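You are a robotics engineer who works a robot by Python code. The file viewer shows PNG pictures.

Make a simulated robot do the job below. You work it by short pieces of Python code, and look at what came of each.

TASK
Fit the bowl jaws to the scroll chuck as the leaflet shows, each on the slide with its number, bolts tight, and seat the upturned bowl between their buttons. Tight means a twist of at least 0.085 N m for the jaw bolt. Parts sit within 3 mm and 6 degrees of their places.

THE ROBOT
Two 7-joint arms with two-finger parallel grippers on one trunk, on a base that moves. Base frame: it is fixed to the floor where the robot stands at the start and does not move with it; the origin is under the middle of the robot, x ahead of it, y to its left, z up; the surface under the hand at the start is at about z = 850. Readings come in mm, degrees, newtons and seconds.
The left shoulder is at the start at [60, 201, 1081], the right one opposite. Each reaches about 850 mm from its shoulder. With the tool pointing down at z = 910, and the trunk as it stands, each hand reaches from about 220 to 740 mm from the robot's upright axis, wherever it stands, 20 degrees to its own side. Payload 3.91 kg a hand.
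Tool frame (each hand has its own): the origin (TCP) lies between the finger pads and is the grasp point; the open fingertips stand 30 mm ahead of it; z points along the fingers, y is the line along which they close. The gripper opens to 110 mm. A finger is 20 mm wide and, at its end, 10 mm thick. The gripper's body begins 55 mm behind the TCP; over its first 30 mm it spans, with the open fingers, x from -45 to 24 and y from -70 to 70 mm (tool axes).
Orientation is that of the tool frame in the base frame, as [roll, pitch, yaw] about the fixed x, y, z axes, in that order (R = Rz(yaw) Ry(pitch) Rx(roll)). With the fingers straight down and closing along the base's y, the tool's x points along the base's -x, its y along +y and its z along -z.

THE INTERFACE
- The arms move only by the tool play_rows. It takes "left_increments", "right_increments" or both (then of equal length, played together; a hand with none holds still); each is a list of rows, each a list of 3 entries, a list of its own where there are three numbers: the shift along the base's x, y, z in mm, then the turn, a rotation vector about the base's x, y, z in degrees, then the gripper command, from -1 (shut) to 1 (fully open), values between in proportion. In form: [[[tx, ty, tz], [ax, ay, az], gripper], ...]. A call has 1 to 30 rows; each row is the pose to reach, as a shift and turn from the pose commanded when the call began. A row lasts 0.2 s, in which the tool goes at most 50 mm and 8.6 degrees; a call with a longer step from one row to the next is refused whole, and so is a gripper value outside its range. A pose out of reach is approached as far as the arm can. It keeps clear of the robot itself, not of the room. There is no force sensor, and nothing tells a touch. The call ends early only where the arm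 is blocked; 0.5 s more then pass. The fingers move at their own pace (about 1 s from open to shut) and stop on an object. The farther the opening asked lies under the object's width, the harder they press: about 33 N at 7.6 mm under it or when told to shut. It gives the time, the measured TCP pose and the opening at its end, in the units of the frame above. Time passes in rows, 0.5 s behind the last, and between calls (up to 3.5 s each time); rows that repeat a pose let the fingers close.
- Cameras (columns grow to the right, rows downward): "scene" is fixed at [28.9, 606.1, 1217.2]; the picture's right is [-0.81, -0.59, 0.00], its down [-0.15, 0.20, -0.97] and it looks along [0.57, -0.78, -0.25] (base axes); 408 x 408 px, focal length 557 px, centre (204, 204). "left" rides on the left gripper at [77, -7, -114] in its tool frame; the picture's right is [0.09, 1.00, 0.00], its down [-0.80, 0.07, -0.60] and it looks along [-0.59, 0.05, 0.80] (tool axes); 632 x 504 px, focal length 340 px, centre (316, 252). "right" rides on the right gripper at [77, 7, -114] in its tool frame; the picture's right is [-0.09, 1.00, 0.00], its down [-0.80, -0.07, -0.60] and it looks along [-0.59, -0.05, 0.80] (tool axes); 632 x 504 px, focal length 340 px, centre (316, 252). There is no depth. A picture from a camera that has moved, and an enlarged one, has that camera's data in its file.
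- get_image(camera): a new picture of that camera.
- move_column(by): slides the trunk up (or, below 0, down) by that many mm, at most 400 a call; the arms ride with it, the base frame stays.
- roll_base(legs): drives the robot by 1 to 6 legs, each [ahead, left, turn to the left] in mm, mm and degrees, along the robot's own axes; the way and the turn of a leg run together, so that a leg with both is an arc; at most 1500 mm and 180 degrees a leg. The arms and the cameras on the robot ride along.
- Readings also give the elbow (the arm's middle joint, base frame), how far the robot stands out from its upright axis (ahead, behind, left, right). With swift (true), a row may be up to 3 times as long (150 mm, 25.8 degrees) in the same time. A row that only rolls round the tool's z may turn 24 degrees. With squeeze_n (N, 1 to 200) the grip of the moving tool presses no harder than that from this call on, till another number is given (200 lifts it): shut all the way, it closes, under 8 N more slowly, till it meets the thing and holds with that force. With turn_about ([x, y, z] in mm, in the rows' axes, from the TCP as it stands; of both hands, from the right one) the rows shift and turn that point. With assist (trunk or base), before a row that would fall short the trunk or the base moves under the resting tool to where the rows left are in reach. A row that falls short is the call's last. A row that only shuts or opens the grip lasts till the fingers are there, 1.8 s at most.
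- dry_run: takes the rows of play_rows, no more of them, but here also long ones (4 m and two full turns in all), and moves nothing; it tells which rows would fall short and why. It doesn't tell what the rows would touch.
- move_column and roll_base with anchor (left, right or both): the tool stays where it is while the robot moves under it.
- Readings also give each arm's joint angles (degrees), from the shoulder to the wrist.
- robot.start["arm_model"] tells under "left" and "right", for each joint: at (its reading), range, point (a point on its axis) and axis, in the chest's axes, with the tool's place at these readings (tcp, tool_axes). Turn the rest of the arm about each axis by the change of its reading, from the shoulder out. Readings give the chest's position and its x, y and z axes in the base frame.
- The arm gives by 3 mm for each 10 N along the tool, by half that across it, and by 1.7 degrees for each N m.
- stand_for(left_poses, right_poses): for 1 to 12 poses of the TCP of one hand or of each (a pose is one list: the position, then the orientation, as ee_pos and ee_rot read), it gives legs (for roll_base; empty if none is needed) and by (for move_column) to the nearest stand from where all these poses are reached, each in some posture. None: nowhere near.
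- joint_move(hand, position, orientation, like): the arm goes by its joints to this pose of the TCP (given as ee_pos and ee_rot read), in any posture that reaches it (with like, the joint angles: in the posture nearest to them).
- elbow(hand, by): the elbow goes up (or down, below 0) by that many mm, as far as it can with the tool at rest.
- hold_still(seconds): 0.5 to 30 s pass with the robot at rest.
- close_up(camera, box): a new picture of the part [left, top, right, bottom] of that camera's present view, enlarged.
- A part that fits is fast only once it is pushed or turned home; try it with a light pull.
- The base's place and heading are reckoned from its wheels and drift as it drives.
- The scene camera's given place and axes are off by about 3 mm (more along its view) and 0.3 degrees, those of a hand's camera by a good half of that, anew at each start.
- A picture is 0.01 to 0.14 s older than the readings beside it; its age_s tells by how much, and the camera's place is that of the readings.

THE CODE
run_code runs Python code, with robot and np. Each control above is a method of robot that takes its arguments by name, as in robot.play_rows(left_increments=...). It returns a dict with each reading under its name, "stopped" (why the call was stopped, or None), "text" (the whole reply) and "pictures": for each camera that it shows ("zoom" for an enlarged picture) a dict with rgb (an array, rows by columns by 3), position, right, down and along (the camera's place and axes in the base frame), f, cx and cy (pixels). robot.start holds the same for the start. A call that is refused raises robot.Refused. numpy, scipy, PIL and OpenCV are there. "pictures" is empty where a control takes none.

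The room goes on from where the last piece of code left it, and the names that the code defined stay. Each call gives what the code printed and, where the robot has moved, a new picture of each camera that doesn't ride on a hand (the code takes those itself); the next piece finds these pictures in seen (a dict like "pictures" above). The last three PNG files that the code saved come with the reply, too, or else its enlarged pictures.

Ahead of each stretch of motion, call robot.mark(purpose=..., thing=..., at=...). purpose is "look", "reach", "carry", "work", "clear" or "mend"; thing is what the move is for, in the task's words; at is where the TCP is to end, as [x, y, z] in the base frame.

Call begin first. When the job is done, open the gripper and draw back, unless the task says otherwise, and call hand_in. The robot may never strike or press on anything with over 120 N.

Request:
begin()

```text
The code runs in /workdir/runs/start0.
time: 0.0
left_ee_pos: [375.4, 50.0, 1172.1]
left_ee_rot: [-180.0, -0.1, -180.0]
left_finger_gap: 110.2
left_joint angles: [-42.2, 17.1, -5.5, 90.8, -14.4, 84.6, 39.8]
left_elbow: [131.3, 250.5, 1405.3]
right_ee_pos: [372.0, -309.2, 1141.2]
right_ee_rot: [179.9, -0.2, 180.0]
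right_finger_gap: 110.0
right_joint angles: [16.2, 0.5, 14.5, 99.1, -20.4, 80.5, 1.7]
right_elbow: [62.3, -316.2, 1396.6]
trunk travel left (down, up): [-525.0, 65.0]
robot x, y, heading: [3.9, -3.4, -0.0]
stands out: [427.0, 287.0, 320.0, 379.0]
chest position: [1.7, -0.3, 1080.2]
chest axes: [[1.0, 0.0, -0.0012], [0.0, 1.0, 0.0005], [0.0012, -0.0005, 1.0]]
at 0 s; pictures: scene
```

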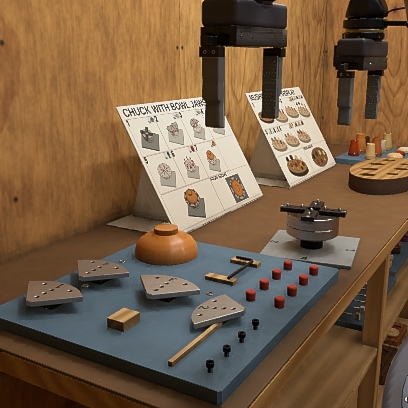

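```python
from PIL import Image
import json
print(robot.start.keys())
print(robot.start['arm_model'])
def sv(p,name,scale=1):
    im=Image.fromarray(np.asarray(p['rgb']).astype('uint8'))
    if scale!=1: im=im.resize((int(im.width*scale),int(im.height*scale)),Image.LANCZOS)
    im.save(name)
L0=robot.get_image(camera='left'); R0=robot.get_image(camera='right')
print(L0['text'])
sv(L0['pictures']['left'],'l.png',2); sv(R0['pictures']['right'],'r.png',2)
z=robot.close_up(camera='scene',box=[110,90,270,250])
print(z['text'])
sv(z['pictures']['zoom'],'z.png')
```

```text
dict_keys(['stopped', 'text', 'time', 'left_ee_pos', 'left_ee_rot', 'left_finger_gap', 'left_joint angles', 'left_elbow', 'right_ee_pos', 'right_ee_rot', 'right_finger_gap', 'right_joint angles', 'right_elbow', 'trunk travel left (down, up)', 'robot x, y, heading', 'stands out', 'chest position', 'chest axes', 'pictures', 'arm_model'])
{'left': {'at': [-42.22, 17.13, -5.46, 90.84, -14.4, 84.56, 39.77], 'range': [[-129.0, 129.0], [-84.0, 118.0], [-147.0, 147.0], [2.0, 152.0], [-164.0, 164.0], [-115.0, 115.0], [-172.0, 172.0]], 'point': [[58.9, 146.7, -151.0], [58.7, 202.0, 0.2], [80.7, 216.4, 98.1], [132.0, 250.1, 326.6], [208.4, 186.5, 317.3], [370.8, 51.4, 297.5], [370.9, 51.3, 227.5]], 'axis': [[-0.0012, 0.3434, 0.9392], [0.6723, 0.6955, -0.2535], [-0.2169, -0.1423, -0.9658], [0.6019, 0.7594, -0.2471], [-0.7653, 0.6369, 0.0932], [0.6398, 0.7686, 0.0005], [-0.0016, 0.0006, 1.0]], 'slides': [False, False, False, False, False, False, False], 'tcp': [371.1, 51.2, 92.5], 'tool_axes': [[-1.0, 0.0, -0.0016], [0.0, 1.0, -0.0006], [0.0016, -0.0006, -1.0]]}, 'right': {'at': [16.16, 0.46, 14.47, 99.07, -20.42, 80.48, 1.75], 'range': [[-129.0, 129.0], [-84.0, 118.0], [-147.0, 147.0], [2.0, 152.0], [-164.0, 164.0], [-115.0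, 115.0], [-172.0, 172.0]], 'point': [[58.9, -145.7, -150.8], [58.7, -200.8, 0.4], [59.3, -235.7, 95.6], [60.9, -317.2, 317.7], [159.3, -314.3, 301.4], [368.5, -308.0, 266.6], [368.6, -308.0, 196.6]], 'axis': [[0.0012, 0.3424, -0.9396], [0.2779, 0.9024, 0.3292], [0.0066, -0.3445, 0.9388], [0.0291, 0.9385, 0.3442], [0.986, 0.0295, -0.1639], [-0.03, 0.9996, -0.0001], [0.0016, 0.0, -1.0]], 'slides': [False, False, False, False, False, False, False], 'tcp': [368.9, -308.0, 61.6], 'tool_axes': [[-1.0, 0.0005, -0.0016], [0.0005, 1.0, 0.0], [0.0016, 0.0, -1.0]]}}
taken
2.55 times; it has an f, cx and cy of its own
at 0 s; pictures: l.png, r.png, z.png
```

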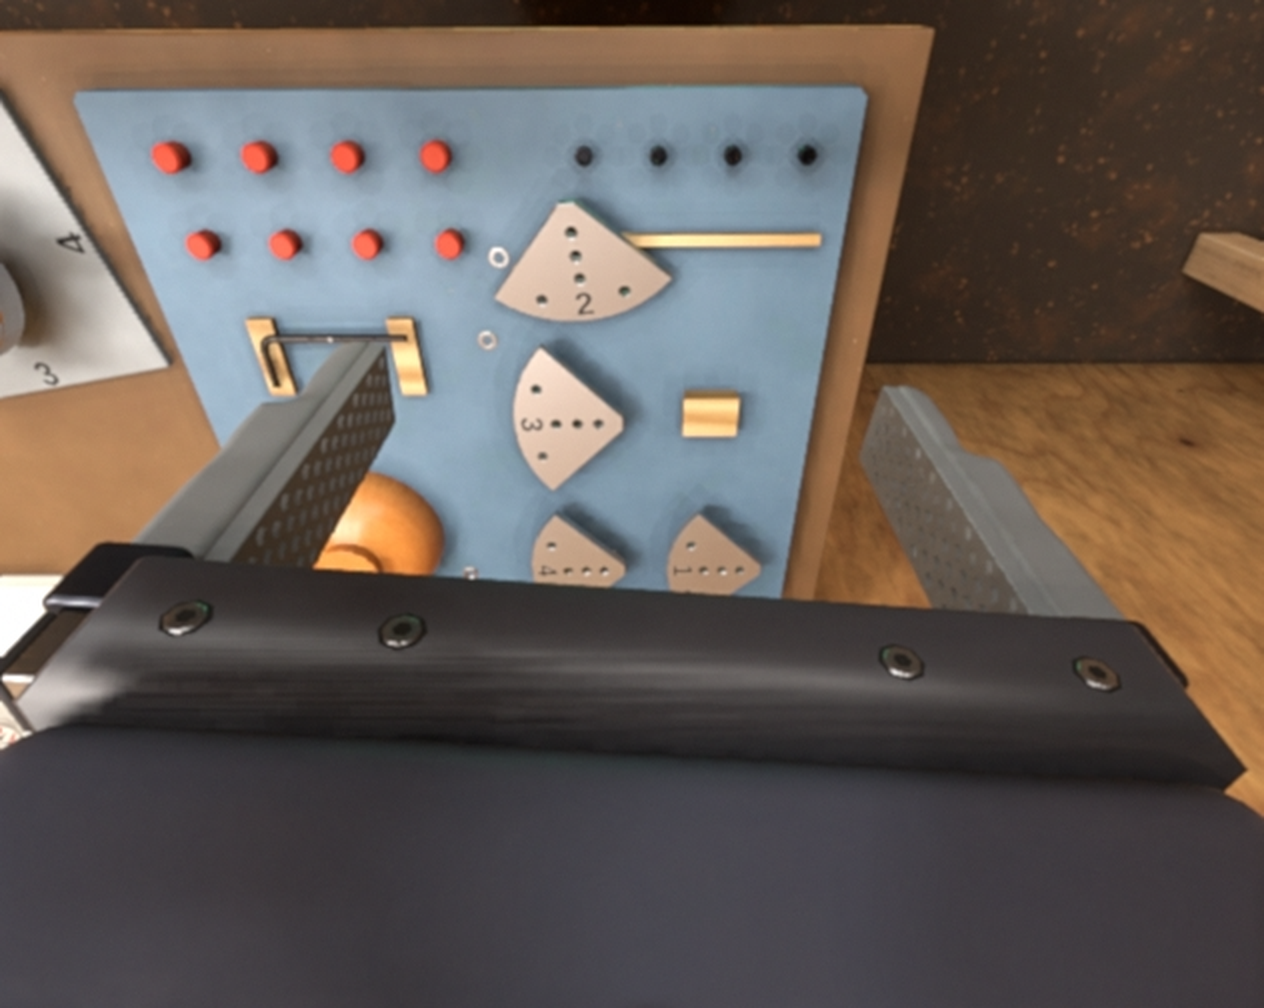

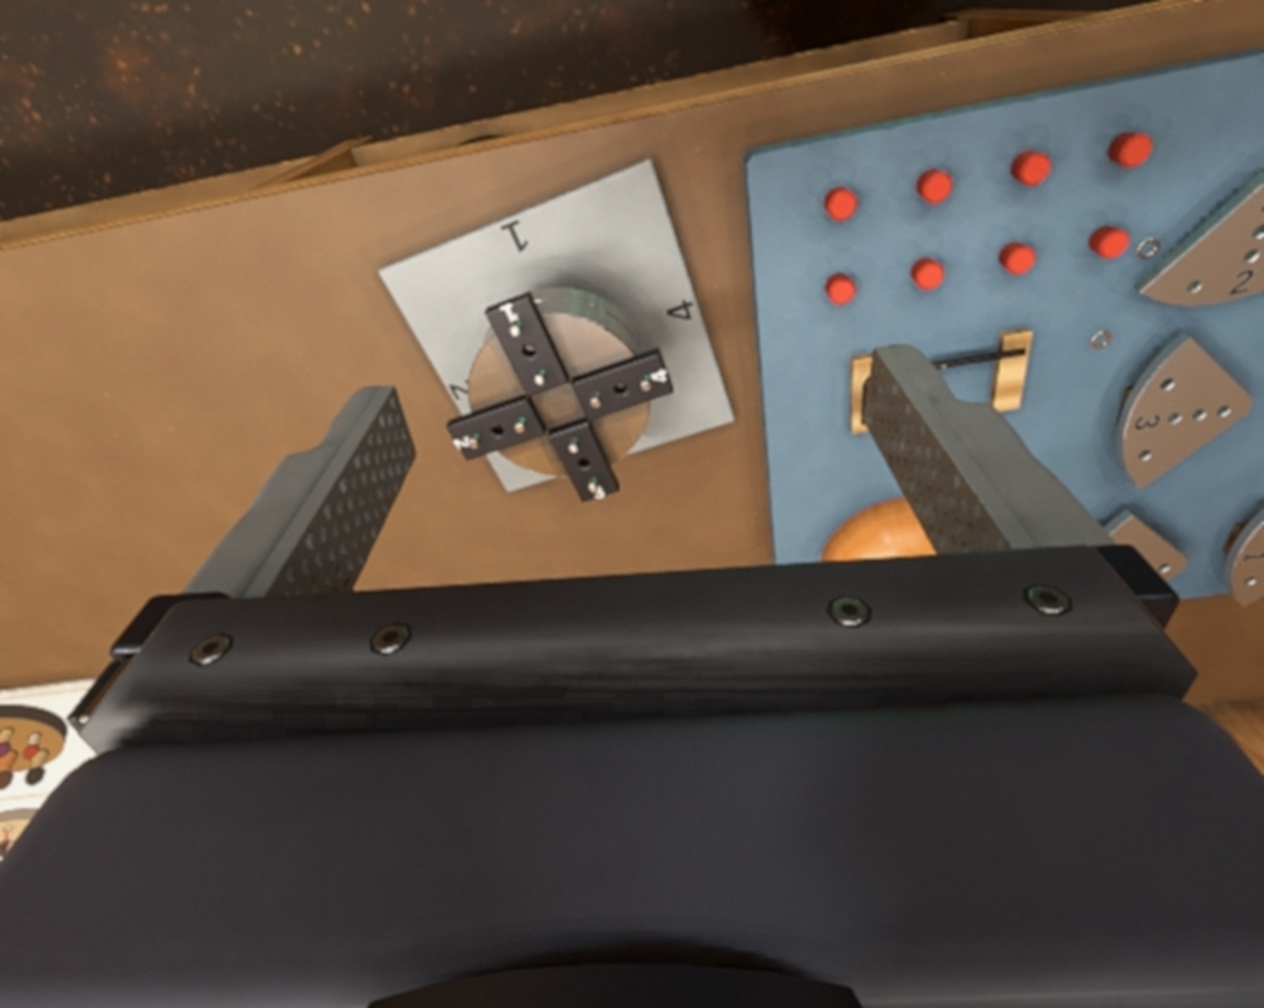

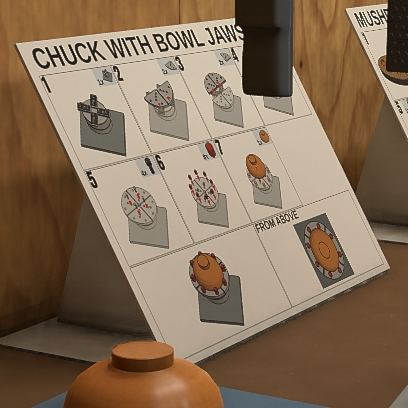

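```python
def zoom(cam,box,name=None,scale=2):
    z=robot.close_up(camera=cam,box=box)['pictures']['zoom']
    if name: sv(z,name,scale)
    return z
zoom('scene',[120,105,188,173],'a.png',2.5)
zoom('scene',[168,100,236,168],'b.png',2.5)
zoom('scene',[140,135,220,195+20],'c.png',2.5)
```

```text
at 0 s; pictures: a.png, b.png, c.png
```

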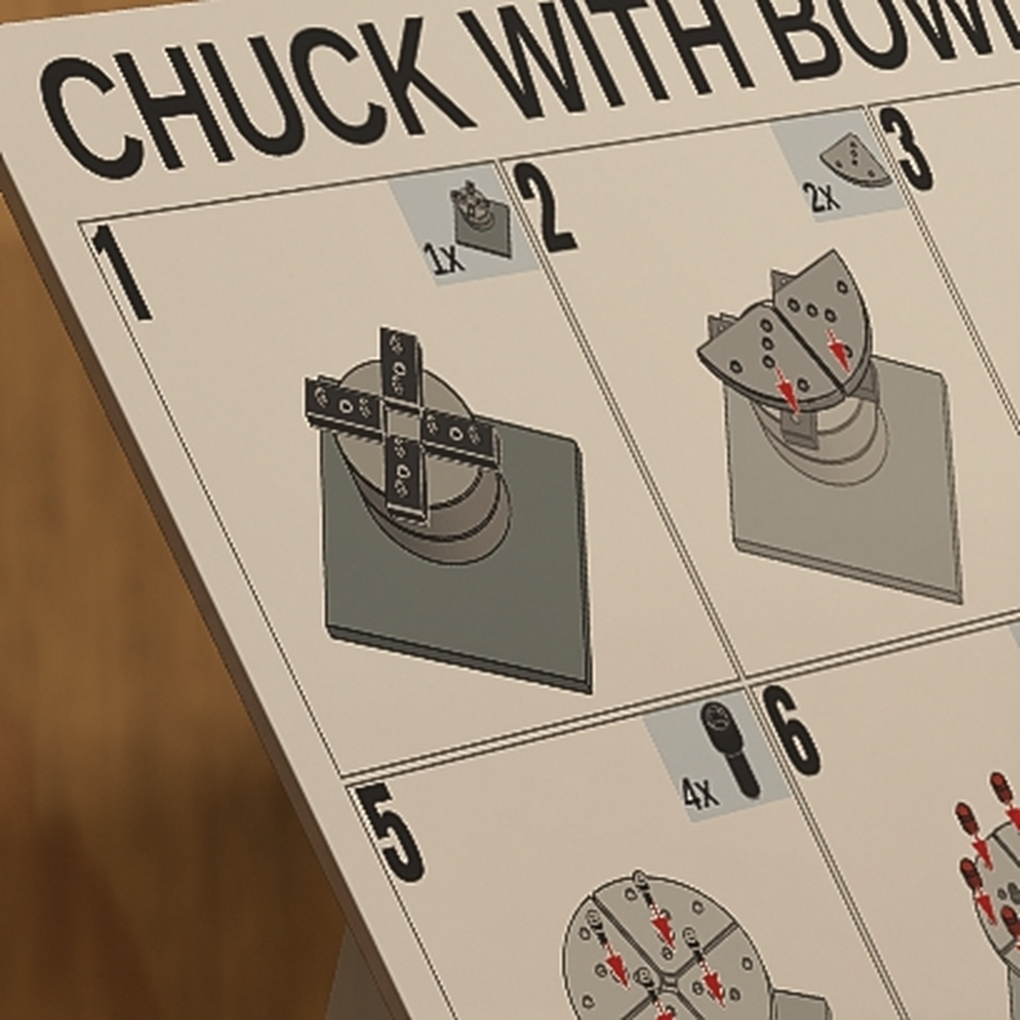

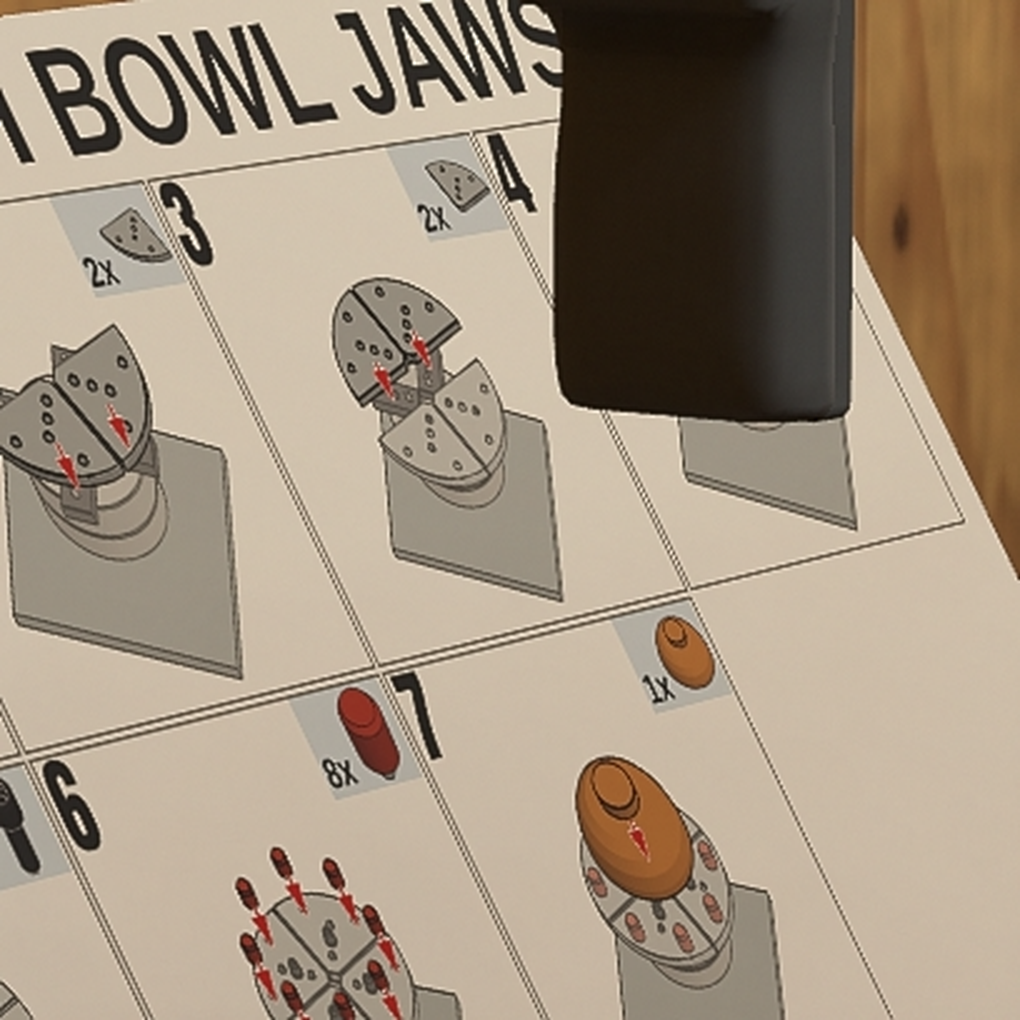

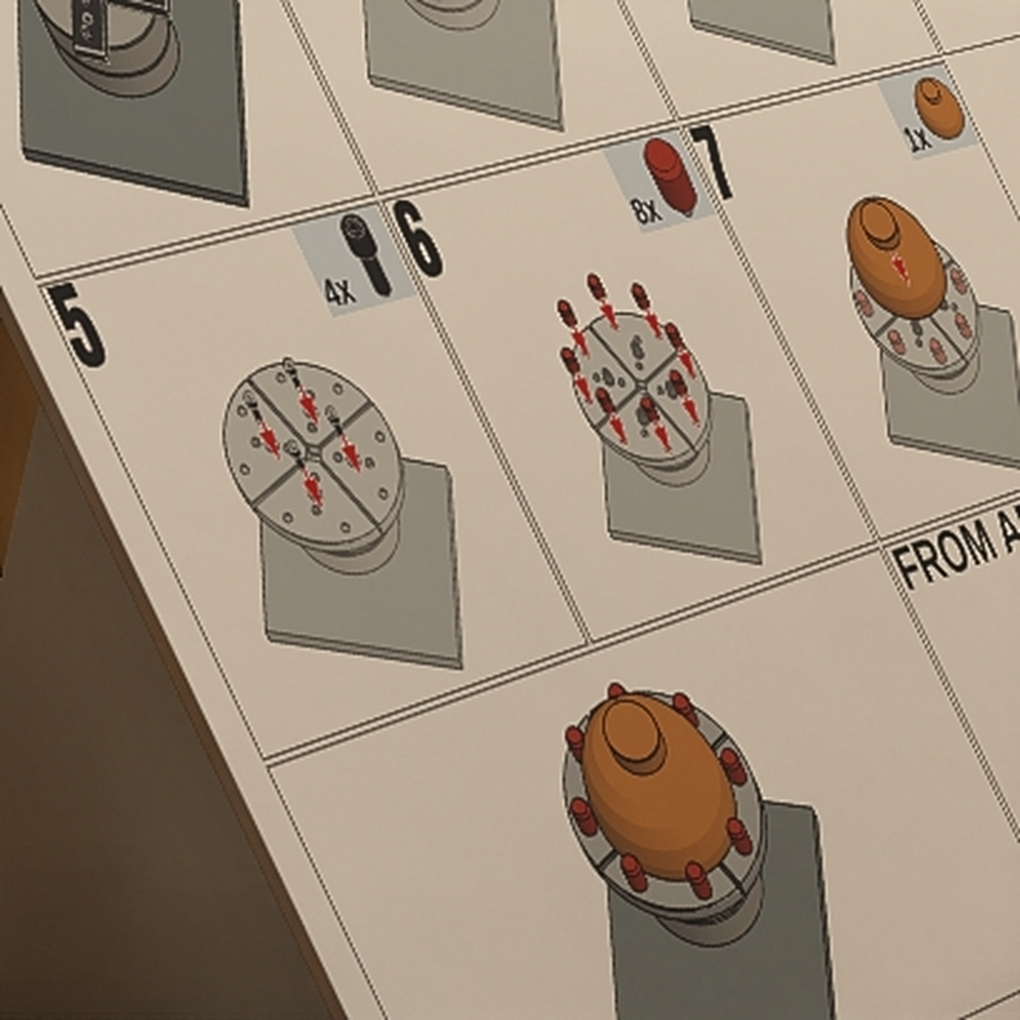

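```python
zoom('scene',[0,220,170,390],'a.png',2.5)
zoom('scene',[160,240,330,410],'b.png',2.5)
zoom('scene',[260,180,360,280],'c.png',2.5)
```

```text
Traceback (most recent call last):
  File "code3", line 3, in <module>
    zoom('scene',[160,240,330,410],'b.png',2.5)
    ~~~~^^^^^^^^^^^^^^^^^^^^^^^^^^^^^^^^^^^^^^^
  File "code2", line 3, in zoom
    z=robot.close_up(camera=cam,box=box)['pictures']['zoom']
      ~~~~~~~~~~~~~~^^^^^^^^^^^^^^^^^^^^
Refused: 410 is not a number from 0 to 408
at 0 s; pictures: a.png
```

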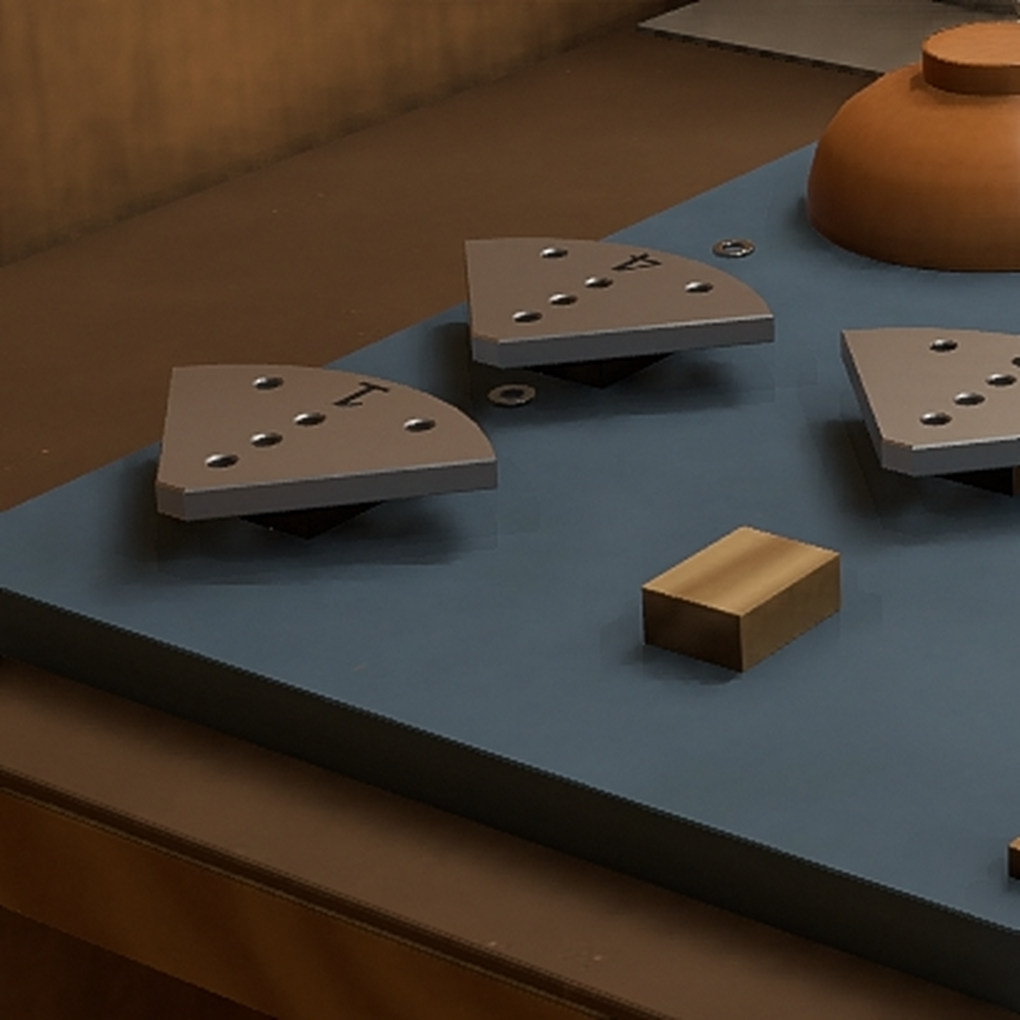

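```python
zoom('scene',[160,238,330,408],'b.png',2.5)
zoom('scene',[260,180,360,280],'c.png',2.5)
zoom('scene',[180,285,280,385],'a.png',2.5)
```

```text
at 0 s; pictures: b.png, c.png, a.png
```

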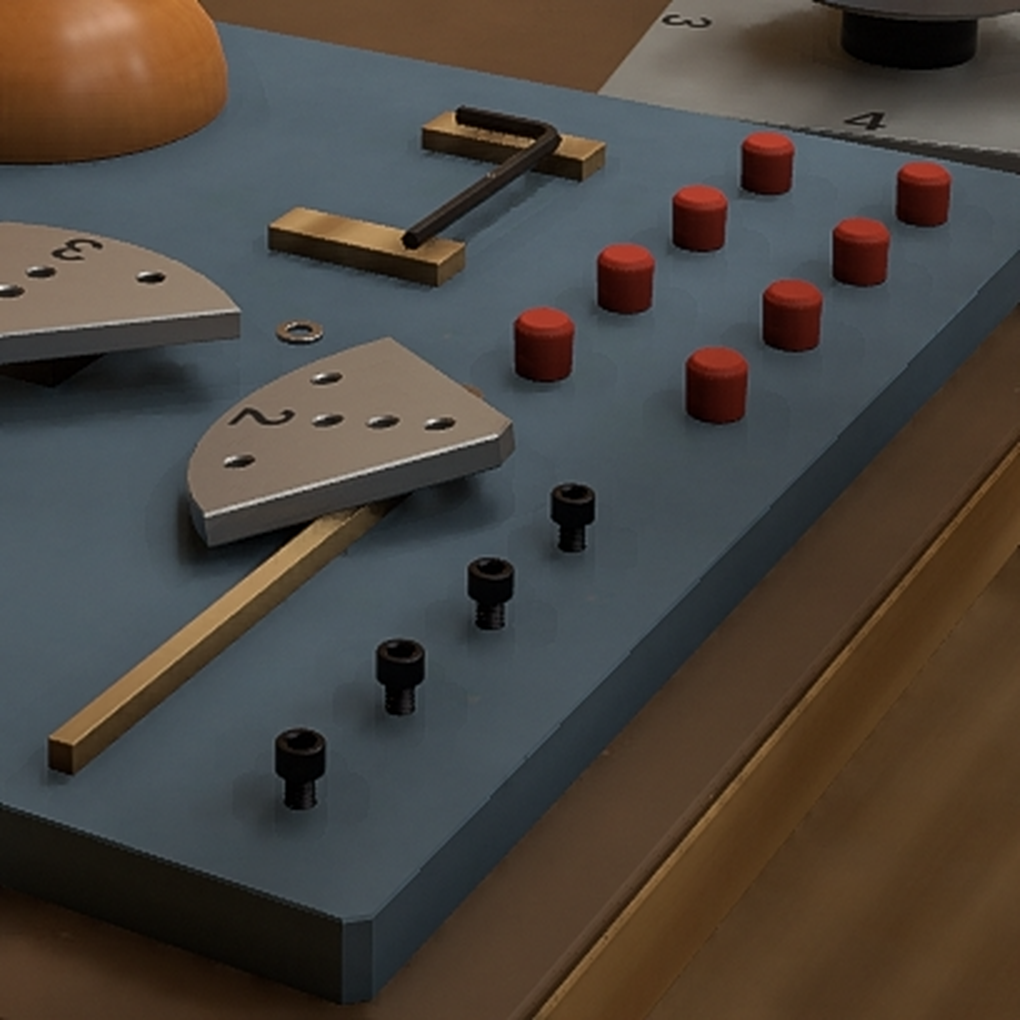

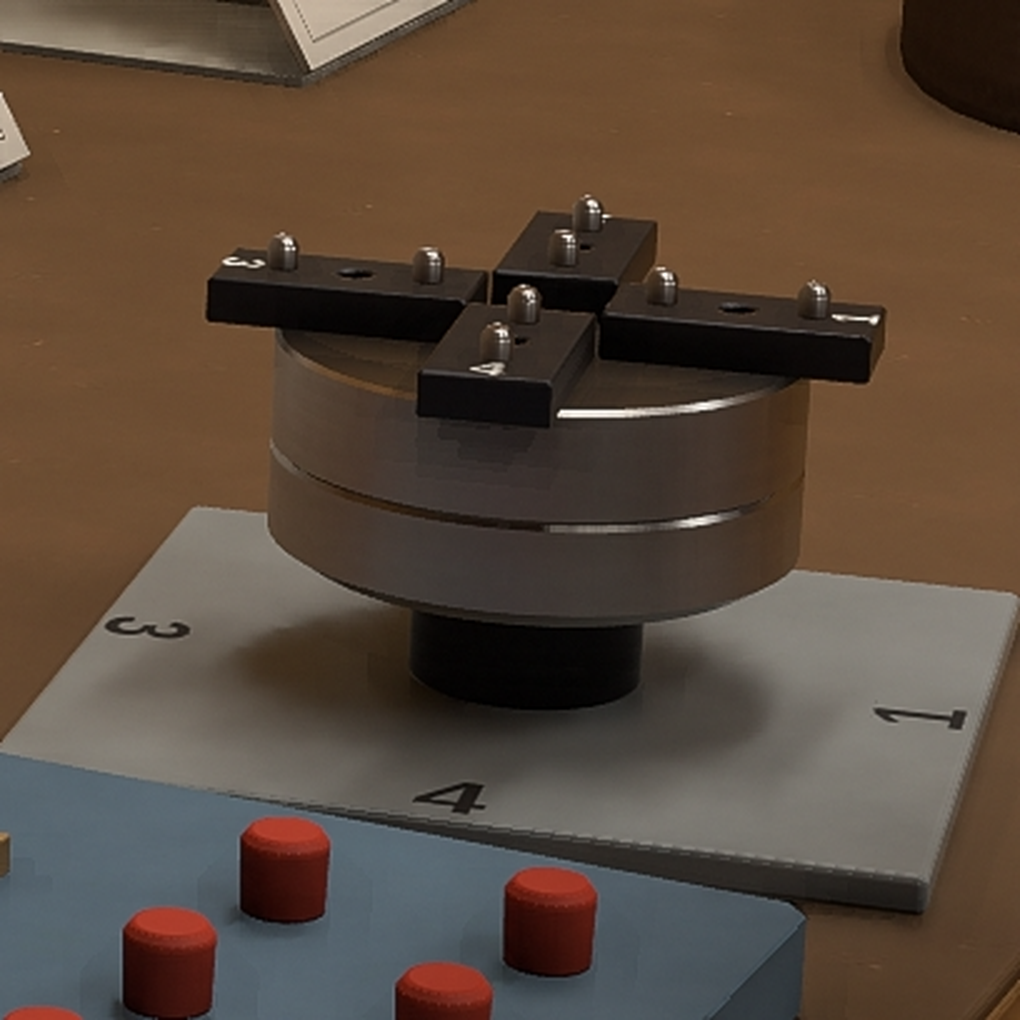

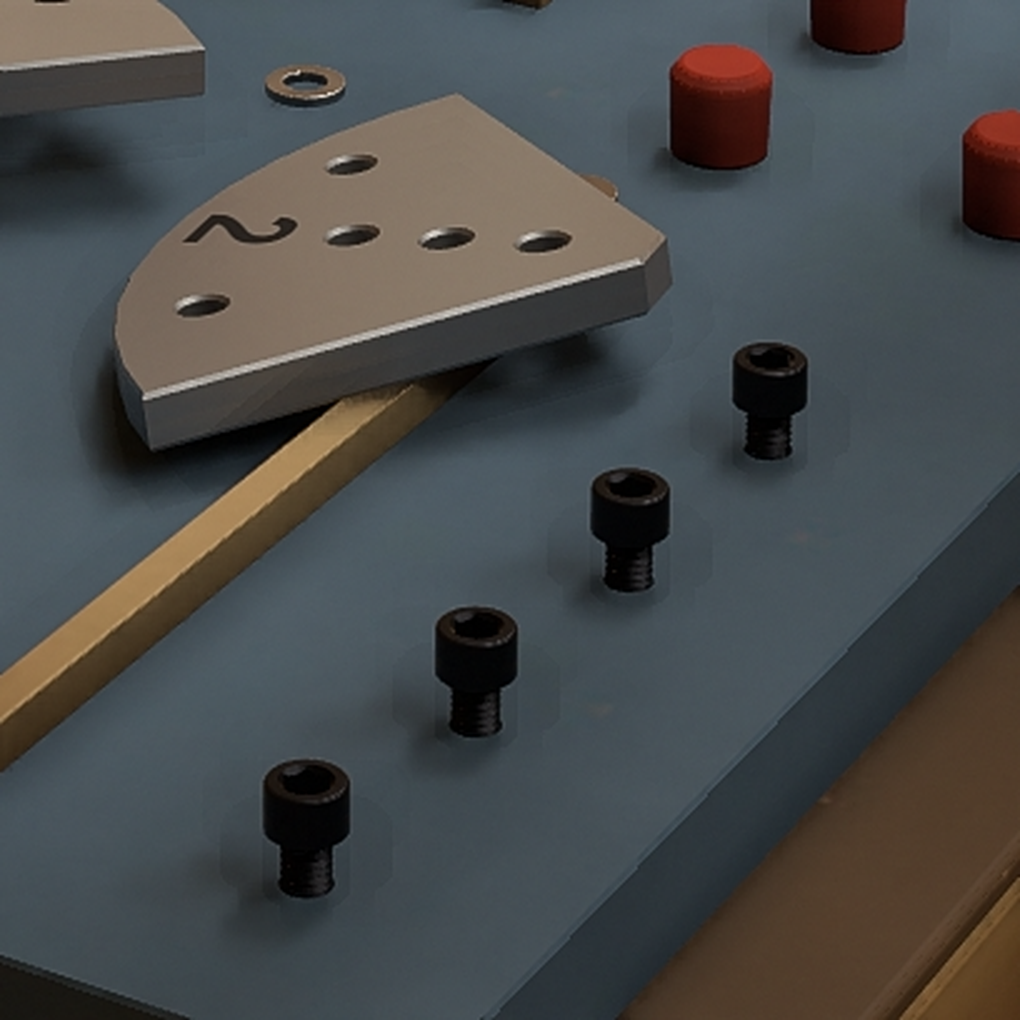

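```python
zL1=zoom('left',[225,60,425,220],'a.png',2)
zL2=zoom('left',[225,150,425,310],'b.png',2)
zR1=zoom('right',[205,130,355,260],'c.png',2)
for z in (zL1,zL2,zR1): print({k:(v if k!='rgb' else v.shape) for k,v in z.items()})
```

```text
{'position': array([ 295.3,   42.6, 1285.9]), 'right': array([-8.800e-02,  9.961e-01,  8.000e-04]), 'down': array([0.8012, 0.0703, 0.5943]), 'along': array([ 0.592 ,  0.0529, -0.8043]), 'f': 1070.5, 'cx': 287.6, 'cy': 604.8, 'age_s': 0.023, 'rgb': (504, 632, 3)}
{'position': array([ 295.3,   42.6, 1285.9]), 'right': array([-8.800e-02,  9.961e-01,  8.000e-04]), 'down': array([0.8012, 0.0703, 0.5943]), 'along': array([ 0.592 ,  0.0529, -0.8043]), 'f': 1070.5, 'cx': 287.6, 'cy': 321.3, 'age_s': 0.023, 'rgb': (504, 632, 3)}
{'position': array([ 295.8, -301.7, 1256.4]), 'right': array([0.0901, 0.996 , 0.002 ]), 'down': array([ 0.8019, -0.0737,  0.5929]), 'along': array([ 0.5906, -0.0519, -0.8053]), 'f': 1317.5, 'cx': 455.6, 'cy': 473.0, 'age_s': 0.031, 'rgb': (504, 632, 3)}
at 0 s; pictures: a.png, b.png, c.png
```

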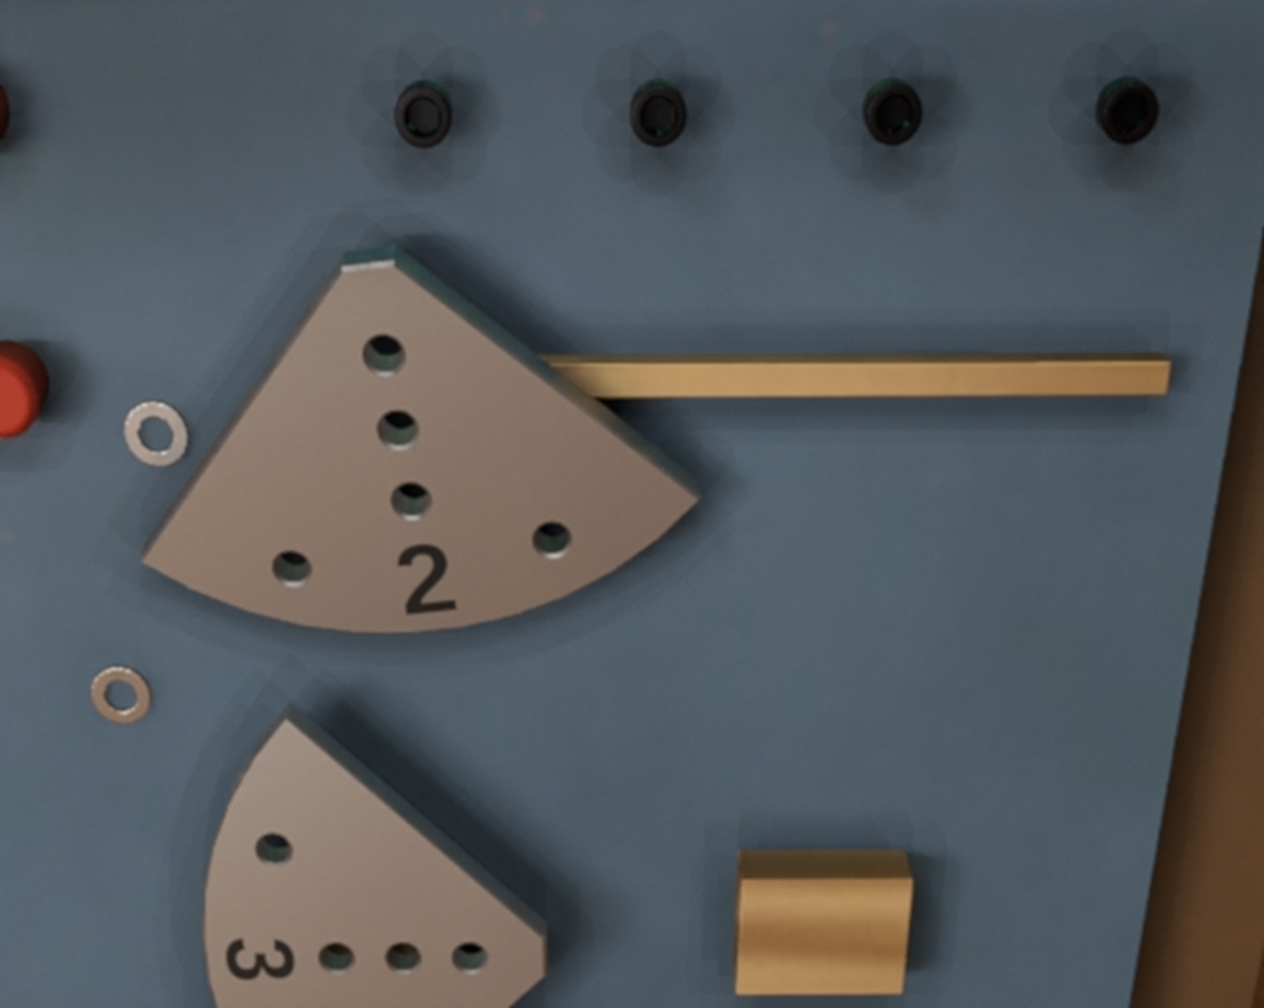

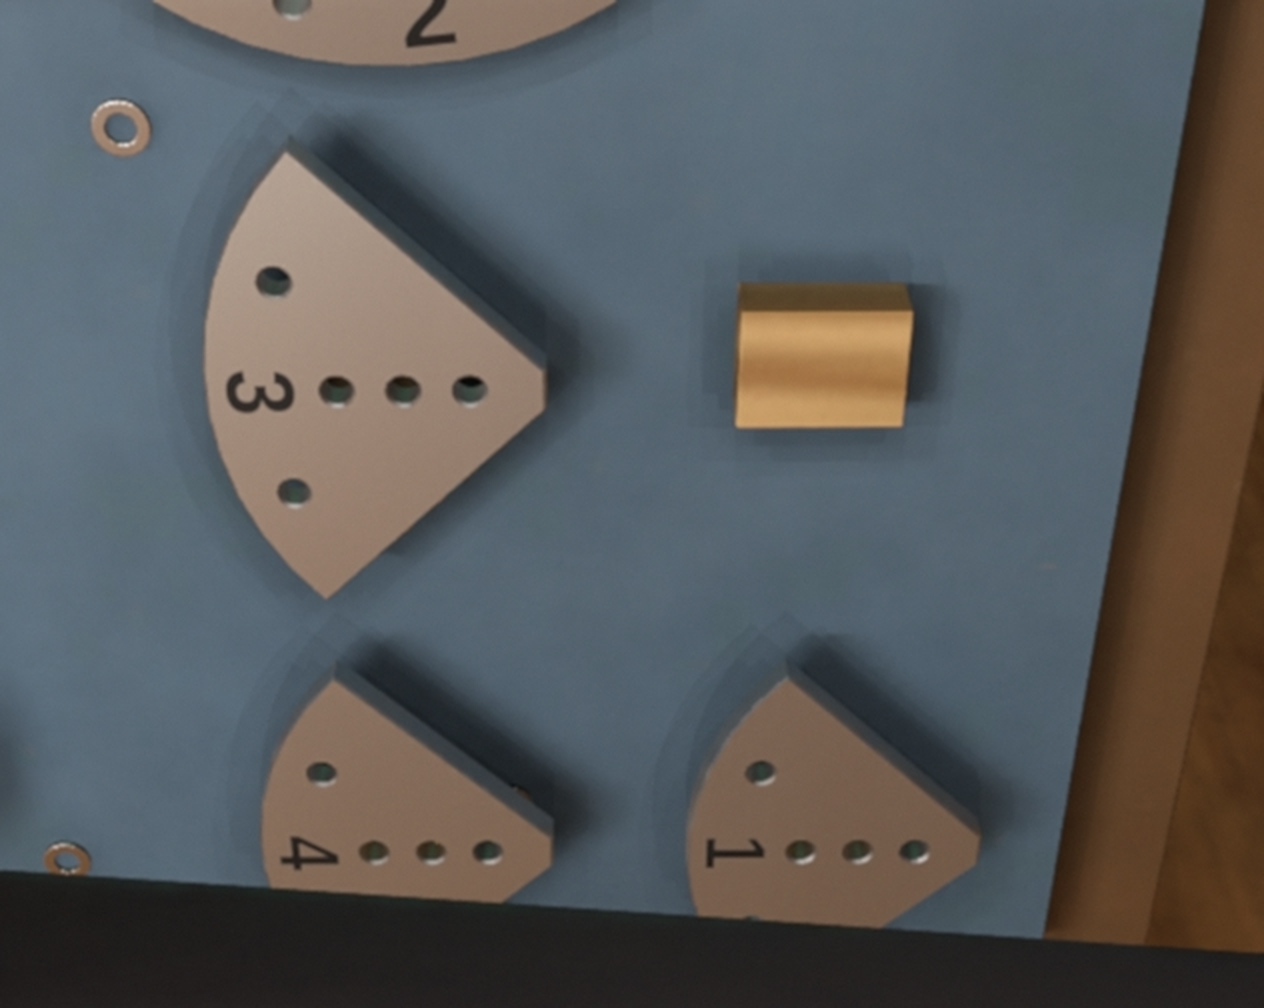

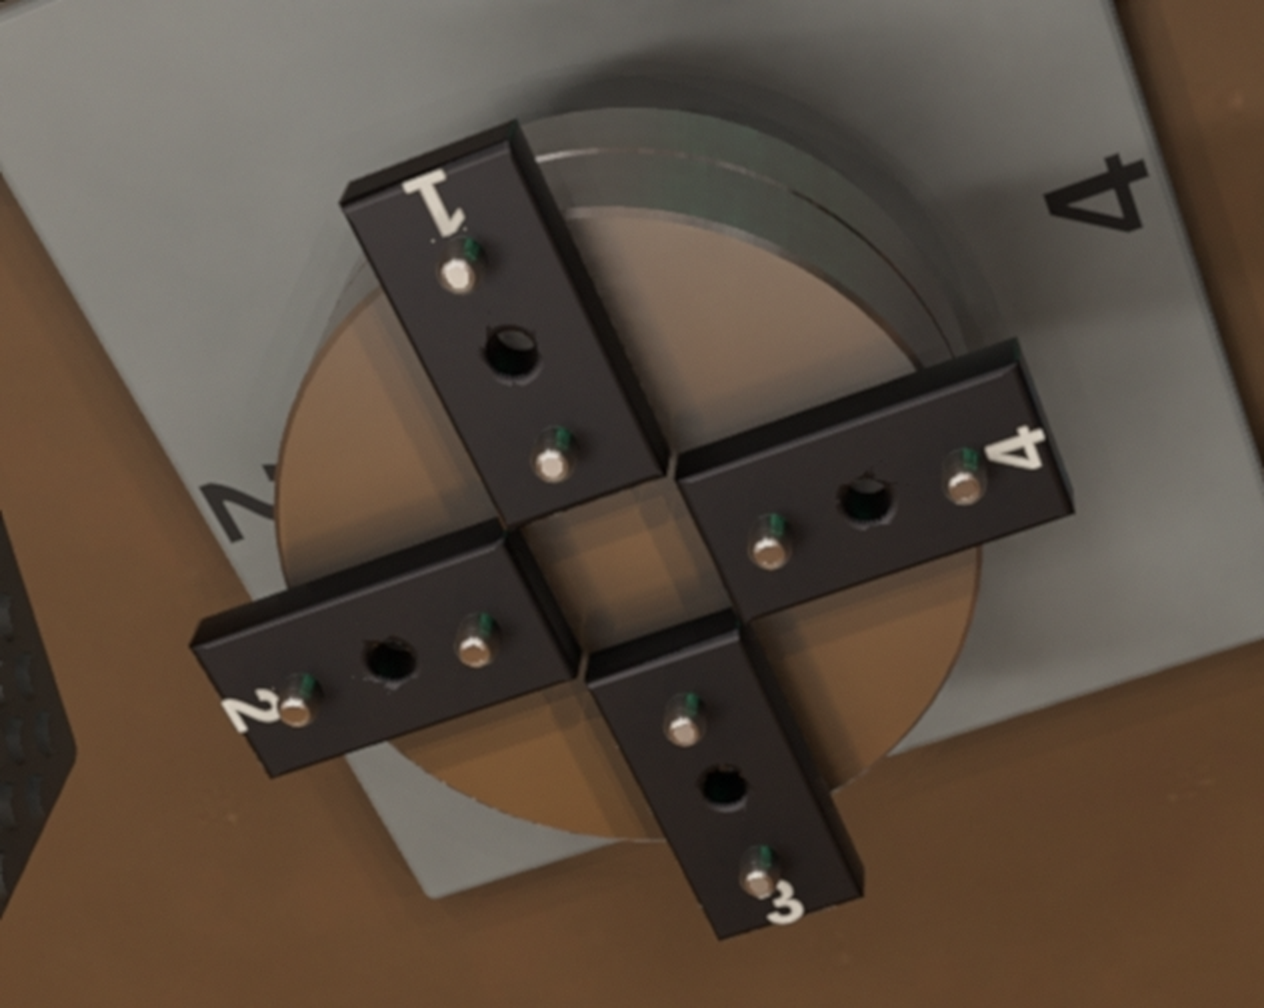

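```python
import cv2
from scipy.spatial.transform import Rotation as Rot
from scipy.optimize import least_squares
np.set_printoptions(precision=2,suppress=True,linewidth=150)
def ray(p,u,v):
    d=np.array(p['along'])+np.array(p['right'])*(u-p['cx'])/p['f']+np.array(p['down'])*(v-p['cy'])/p['f']
    return np.array(p['position'],float),d/np.linalg.norm(d)
def proj(p,X):
    X=np.asarray(X,float); d=X-np.array(p['position'])
    z=d@np.array(p['along'])
    return np.stack([p['cx']+p['f']*(d@np.array(p['right']))/z,p['cy']+p['f']*(d@np.array(p['down']))/z],-1)
def onz(p,u,v,z):
    o,d=ray(p,u,v); return o+d*(z-o[2])/d[2]
def tri(*obs):
    A=np.zeros((3,3));b=np.zeros(3);rs=[]
    for p,u,v in obs:
        o,d=ray(p,u,v);M=np.eye(3)-np.outer(d,d);A+=M;b+=M@o;rs.append((o,M))
    X=np.linalg.solve(A,b)
    return X,[round(float(np.linalg.norm(M@(X-o))),2) for o,M in rs]
sA=zoom('scene',[0,220,170,390]); sB=zoom('scene',[160,238,330,408]); sC=zoom('scene',[260,180,360,280]); sD=zoom('scene',[180,285,280,385])
print({k:(v if k!='rgb' else v.shape) for k,v in sA.items()})
def T(name,a,ua,va,sa,b,ub,vb,sb):
    X,e=tri((a,ua/sa,va/sa),(b,ub/sb,vb/sb)); print(name,X,e); return X
J1=[T('j1',sA,*s,2.5,zL2,*l,2) for s,l in [((221,461),(914,852)),((266,440),(857,852)),((309,419),(800,852)),((419,425),(761,773))]]
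J4=[T('j4',sA,*s,2.5,zL2,*l,2) for s,l in [((527,316),(487,852)),((563,299),(431,852)),((599,283),(374,852)),((699,287),(321,773))]]
J3=[T('j3',sA,*s,2.5,zL2,*l,2) for s,l in [((935,419),(469,390)),((969,399),(403,390)),((1001,380),(337,390)),((943,345),(294,492))]]
J2=[T('j2',sD,*s,2.5,zL1,*l,2) for s,l in [((543,241),(383,355)),((447,238),(397,429)),((352,235),(411,500)),((351,165),(292,568)),((202,306),(551,539))]]
B=[T('bolt',sD,*s,2.5,zL1,*l,2) for s,l in [((771,357),(423,118)),((631,483),(659,117)),((477,622),(894,115)),((306,777),(1130,112))]]
T('washer',sD,306,82,2.5,zL1,121,694,2)
T('washer',sA,733,247,2.5,zL2,67,859,2)
for n,s,l in [('1o',(814,284),(456,275)),('1i',(662,270),(550,465)),('4o',(497,325),(964,486)),('4i',(524,287),(769,552)),('3o',(283,236),(759,883)),('3i',(429,250),(683,731)),('2o',(588,198),(295,710)),('2i',(563,232),(474,651)),('h1',(737,308),(512,354)),('h3',(356,273),(724,787))]:
    T(n,sC,*s,2.5,zR1,*l,2)
```

```text
{'position': array([  28.9,  606.1, 1217.2]), 'right': array([-0.81, -0.59,  0.  ]), 'down': array([-0.15,  0.2 , -0.97]), 'along': array([ 0.57, -0.78, -0.25]), 'f': 1337.1, 'cx': 489.6, 'cy': -38.4, 'age_s': 0.098, 'rgb': (408, 408, 3)}
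j1 [643.12 158.17 893.55] [2.13, 2.13]
j1 [644.38 144.19 893.56] [2.16, 2.16]
j1 [645.7  130.25 893.65] [2.3, 2.3]
j1 [621.32 117.13 893.76] [2.32, 2.32]
j4 [652.68  53.56 893.84] [2.65, 2.65]
j4 [653.82  39.83 893.96] [2.69, 2.69]
j4 [655.05  25.82 893.88] [2.63, 2.63]
j4 [630.84  12.48 894.05] [2.81, 2.81]
j3 [522.92  41.61 894.15] [2.7, 2.7]
j3 [523.95  27.81 894.38] [2.65, 2.65]
j3 [525.19  14.05 894.41] [2.7, 2.7]
j3 [551.46   5.35 894.43] [2.81, 2.81]
j2 [404.19  19.12 889.62] [2.51, 2.51]
j2 [417.59  21.99 887.36] [2.55, 2.55]
j2 [431.06  24.98 885.15] [2.55, 2.55]
j2 [446.83   2.68 882.96] [2.55, 2.55]
j2 [436.61  51.69 883.5 ] [2.48, 2.48]
bolt [365.95  24.23 886.15] [2.36, 2.36]
bolt [362.24  63.86 886.11] [2.3, 2.3]
bolt [358.51 103.37 885.94] [2.33, 2.33]
bolt [354.68 143.08 885.7 ] [2.43, 2.43]
washer [479.31 -32.44 874.57] [2.76, 2.76]
washer [683.7  -54.24 873.48] [3.22, 3.22]
1o [ 418.4 -368.   945.3] [1.95, 1.95]
1i [ 445.23 -360.85  945.1 ] [2.18, 2.18]
4o [ 453.3  -307.65  944.8 ] [2.21, 2.21]
4i [ 460.54 -334.12  945.  ] [2.3, 2.3]
3o [ 514.4  -342.16  944.47] [2.65, 2.65]
3i [ 487.44 -349.48  944.57] [2.39, 2.39]
2o [ 478.96 -402.08  945.34] [2.63, 2.63]
2i [ 472.07 -375.85  944.99] [2.51, 2.51]
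h1 [ 431.7  -364.18  939.39] [1.84, 1.84]
h3 [ 500.79 -345.87  938.73] [2.32, 2.32]
at 0 s; pictures: 016_zoom.png, 017_zoom.png, 018_zoom.png
```

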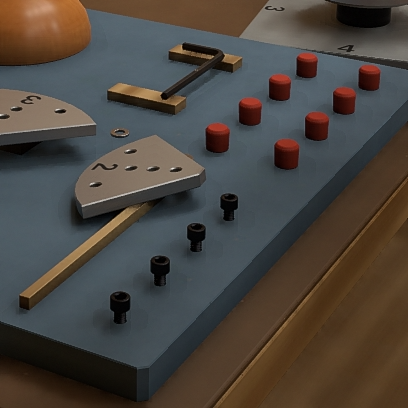

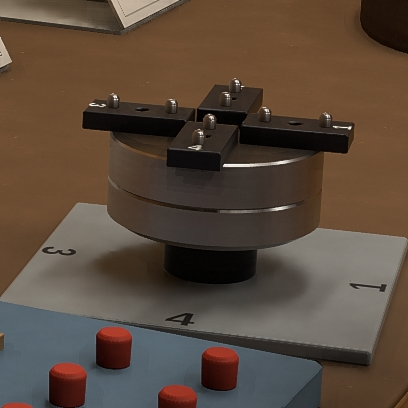

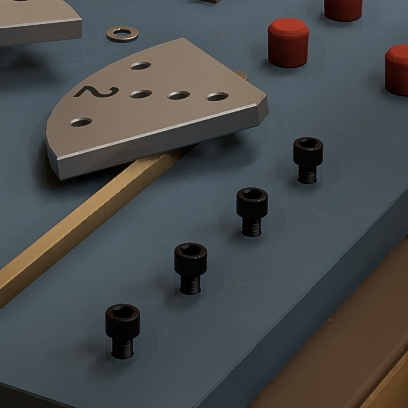

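```python
from PIL import ImageDraw
CAMSZ={'left':(632,504),'right':(632,504),'scene':(408,408)}
def full(cam): return robot.get_image(camera=cam)['pictures'][cam]
def zoomat(cam,X,mag=6,ref=None):
    ref=ref or full(cam)
    u,v=proj(ref,X); W,H=CAMSZ[cam]; w,h=W/mag,H/mag
    l=int(round(min(max(u-w/2,0),W-w))); t=int(round(min(max(v-h/2,0),H-h)))
    z=robot.close_up(camera=cam,box=[l,t,min(W,int(round(l+w))),min(H,int(round(t+h)))])['pictures']['zoom']
    z['cam']=cam
    return z
def rect(p,C,ex,ey,half,res=10):
    # image of the plane through C; picture right = ex, picture up = ey
    n=int(2*half*res); a=(np.arange(n)+0.5)/res-half
    X=np.array(C)[None,None]+a[None,:,None]*np.array(ex)[None,None]-a[:,None,None]*np.array(ey)[None,None]
    uv=proj(p,X).astype('float32')-0.5
    return cv2.remap(np.asarray(p['rgb']).astype('uint8'),uv[...,0],uv[...,1],cv2.INTER_CUBIC)
def grid(im,half,res,step=10):
    im=Image.fromarray(im); d=ImageDraw.Draw(im)
    for k in np.arange(-(half//step)*step,half+0.01,step):
        c=(k+half)*res
        for m in np.arange(-(half//step)*step,half+0.01,step):
            e=(m+half)*res
            d.line([c-3,e,c+3,e],fill=(0,255,0)); d.line([c,e-3,c,e+3],fill=(0,255,0))
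        d.text((c+2,2),'%g'%k,fill=(255,255,0)); d.text((2,c+2),'%g'%(-k),fill=(255,255,0))
    return im
FL=L0['pictures']['left']; FR=R0['pictures']['right']; FS=robot.start['pictures']['scene']
c=onz(zL2,403/2,390/2,894); o=onz(zL2,337/2,390/2,894)-onz(zL2,469/2,390/2,894); print(c,o,np.linalg.norm(o))
o/=np.linalg.norm(o); t=np.cross([0,0,1],o)
z3=zoomat('left',c+5*o,5,FL)
grid(rect(z3,c,o,t,55,10),55,10).save('a.png')
zc=zoomat('right',[466,-355,939],3.8,FR)
c=onz(zR1,512/2,354/2,939)+onz(zR1,724/2,787/2,939);c/=2;o=onz(zR1,724/2,787/2,939)-c;print(c,o,np.linalg.norm(o));o/=np.linalg.norm(o)
grid(rect(zc,c,o,np.cross([0,0,1],o),65,8),65,8).save('b.png')
sv(zoomat('scene',[466,-355,942],6,FS),'c.png',3)
```

```text
[521.41  26.69 894.  ] [  2.42 -27.52   0.  ] 27.627497230325194
[ 463.96 -355.48  939.  ] [34.01  9.18  0.  ] 35.22596869630432
at 0 s; pictures: a.png, b.png, c.png
```

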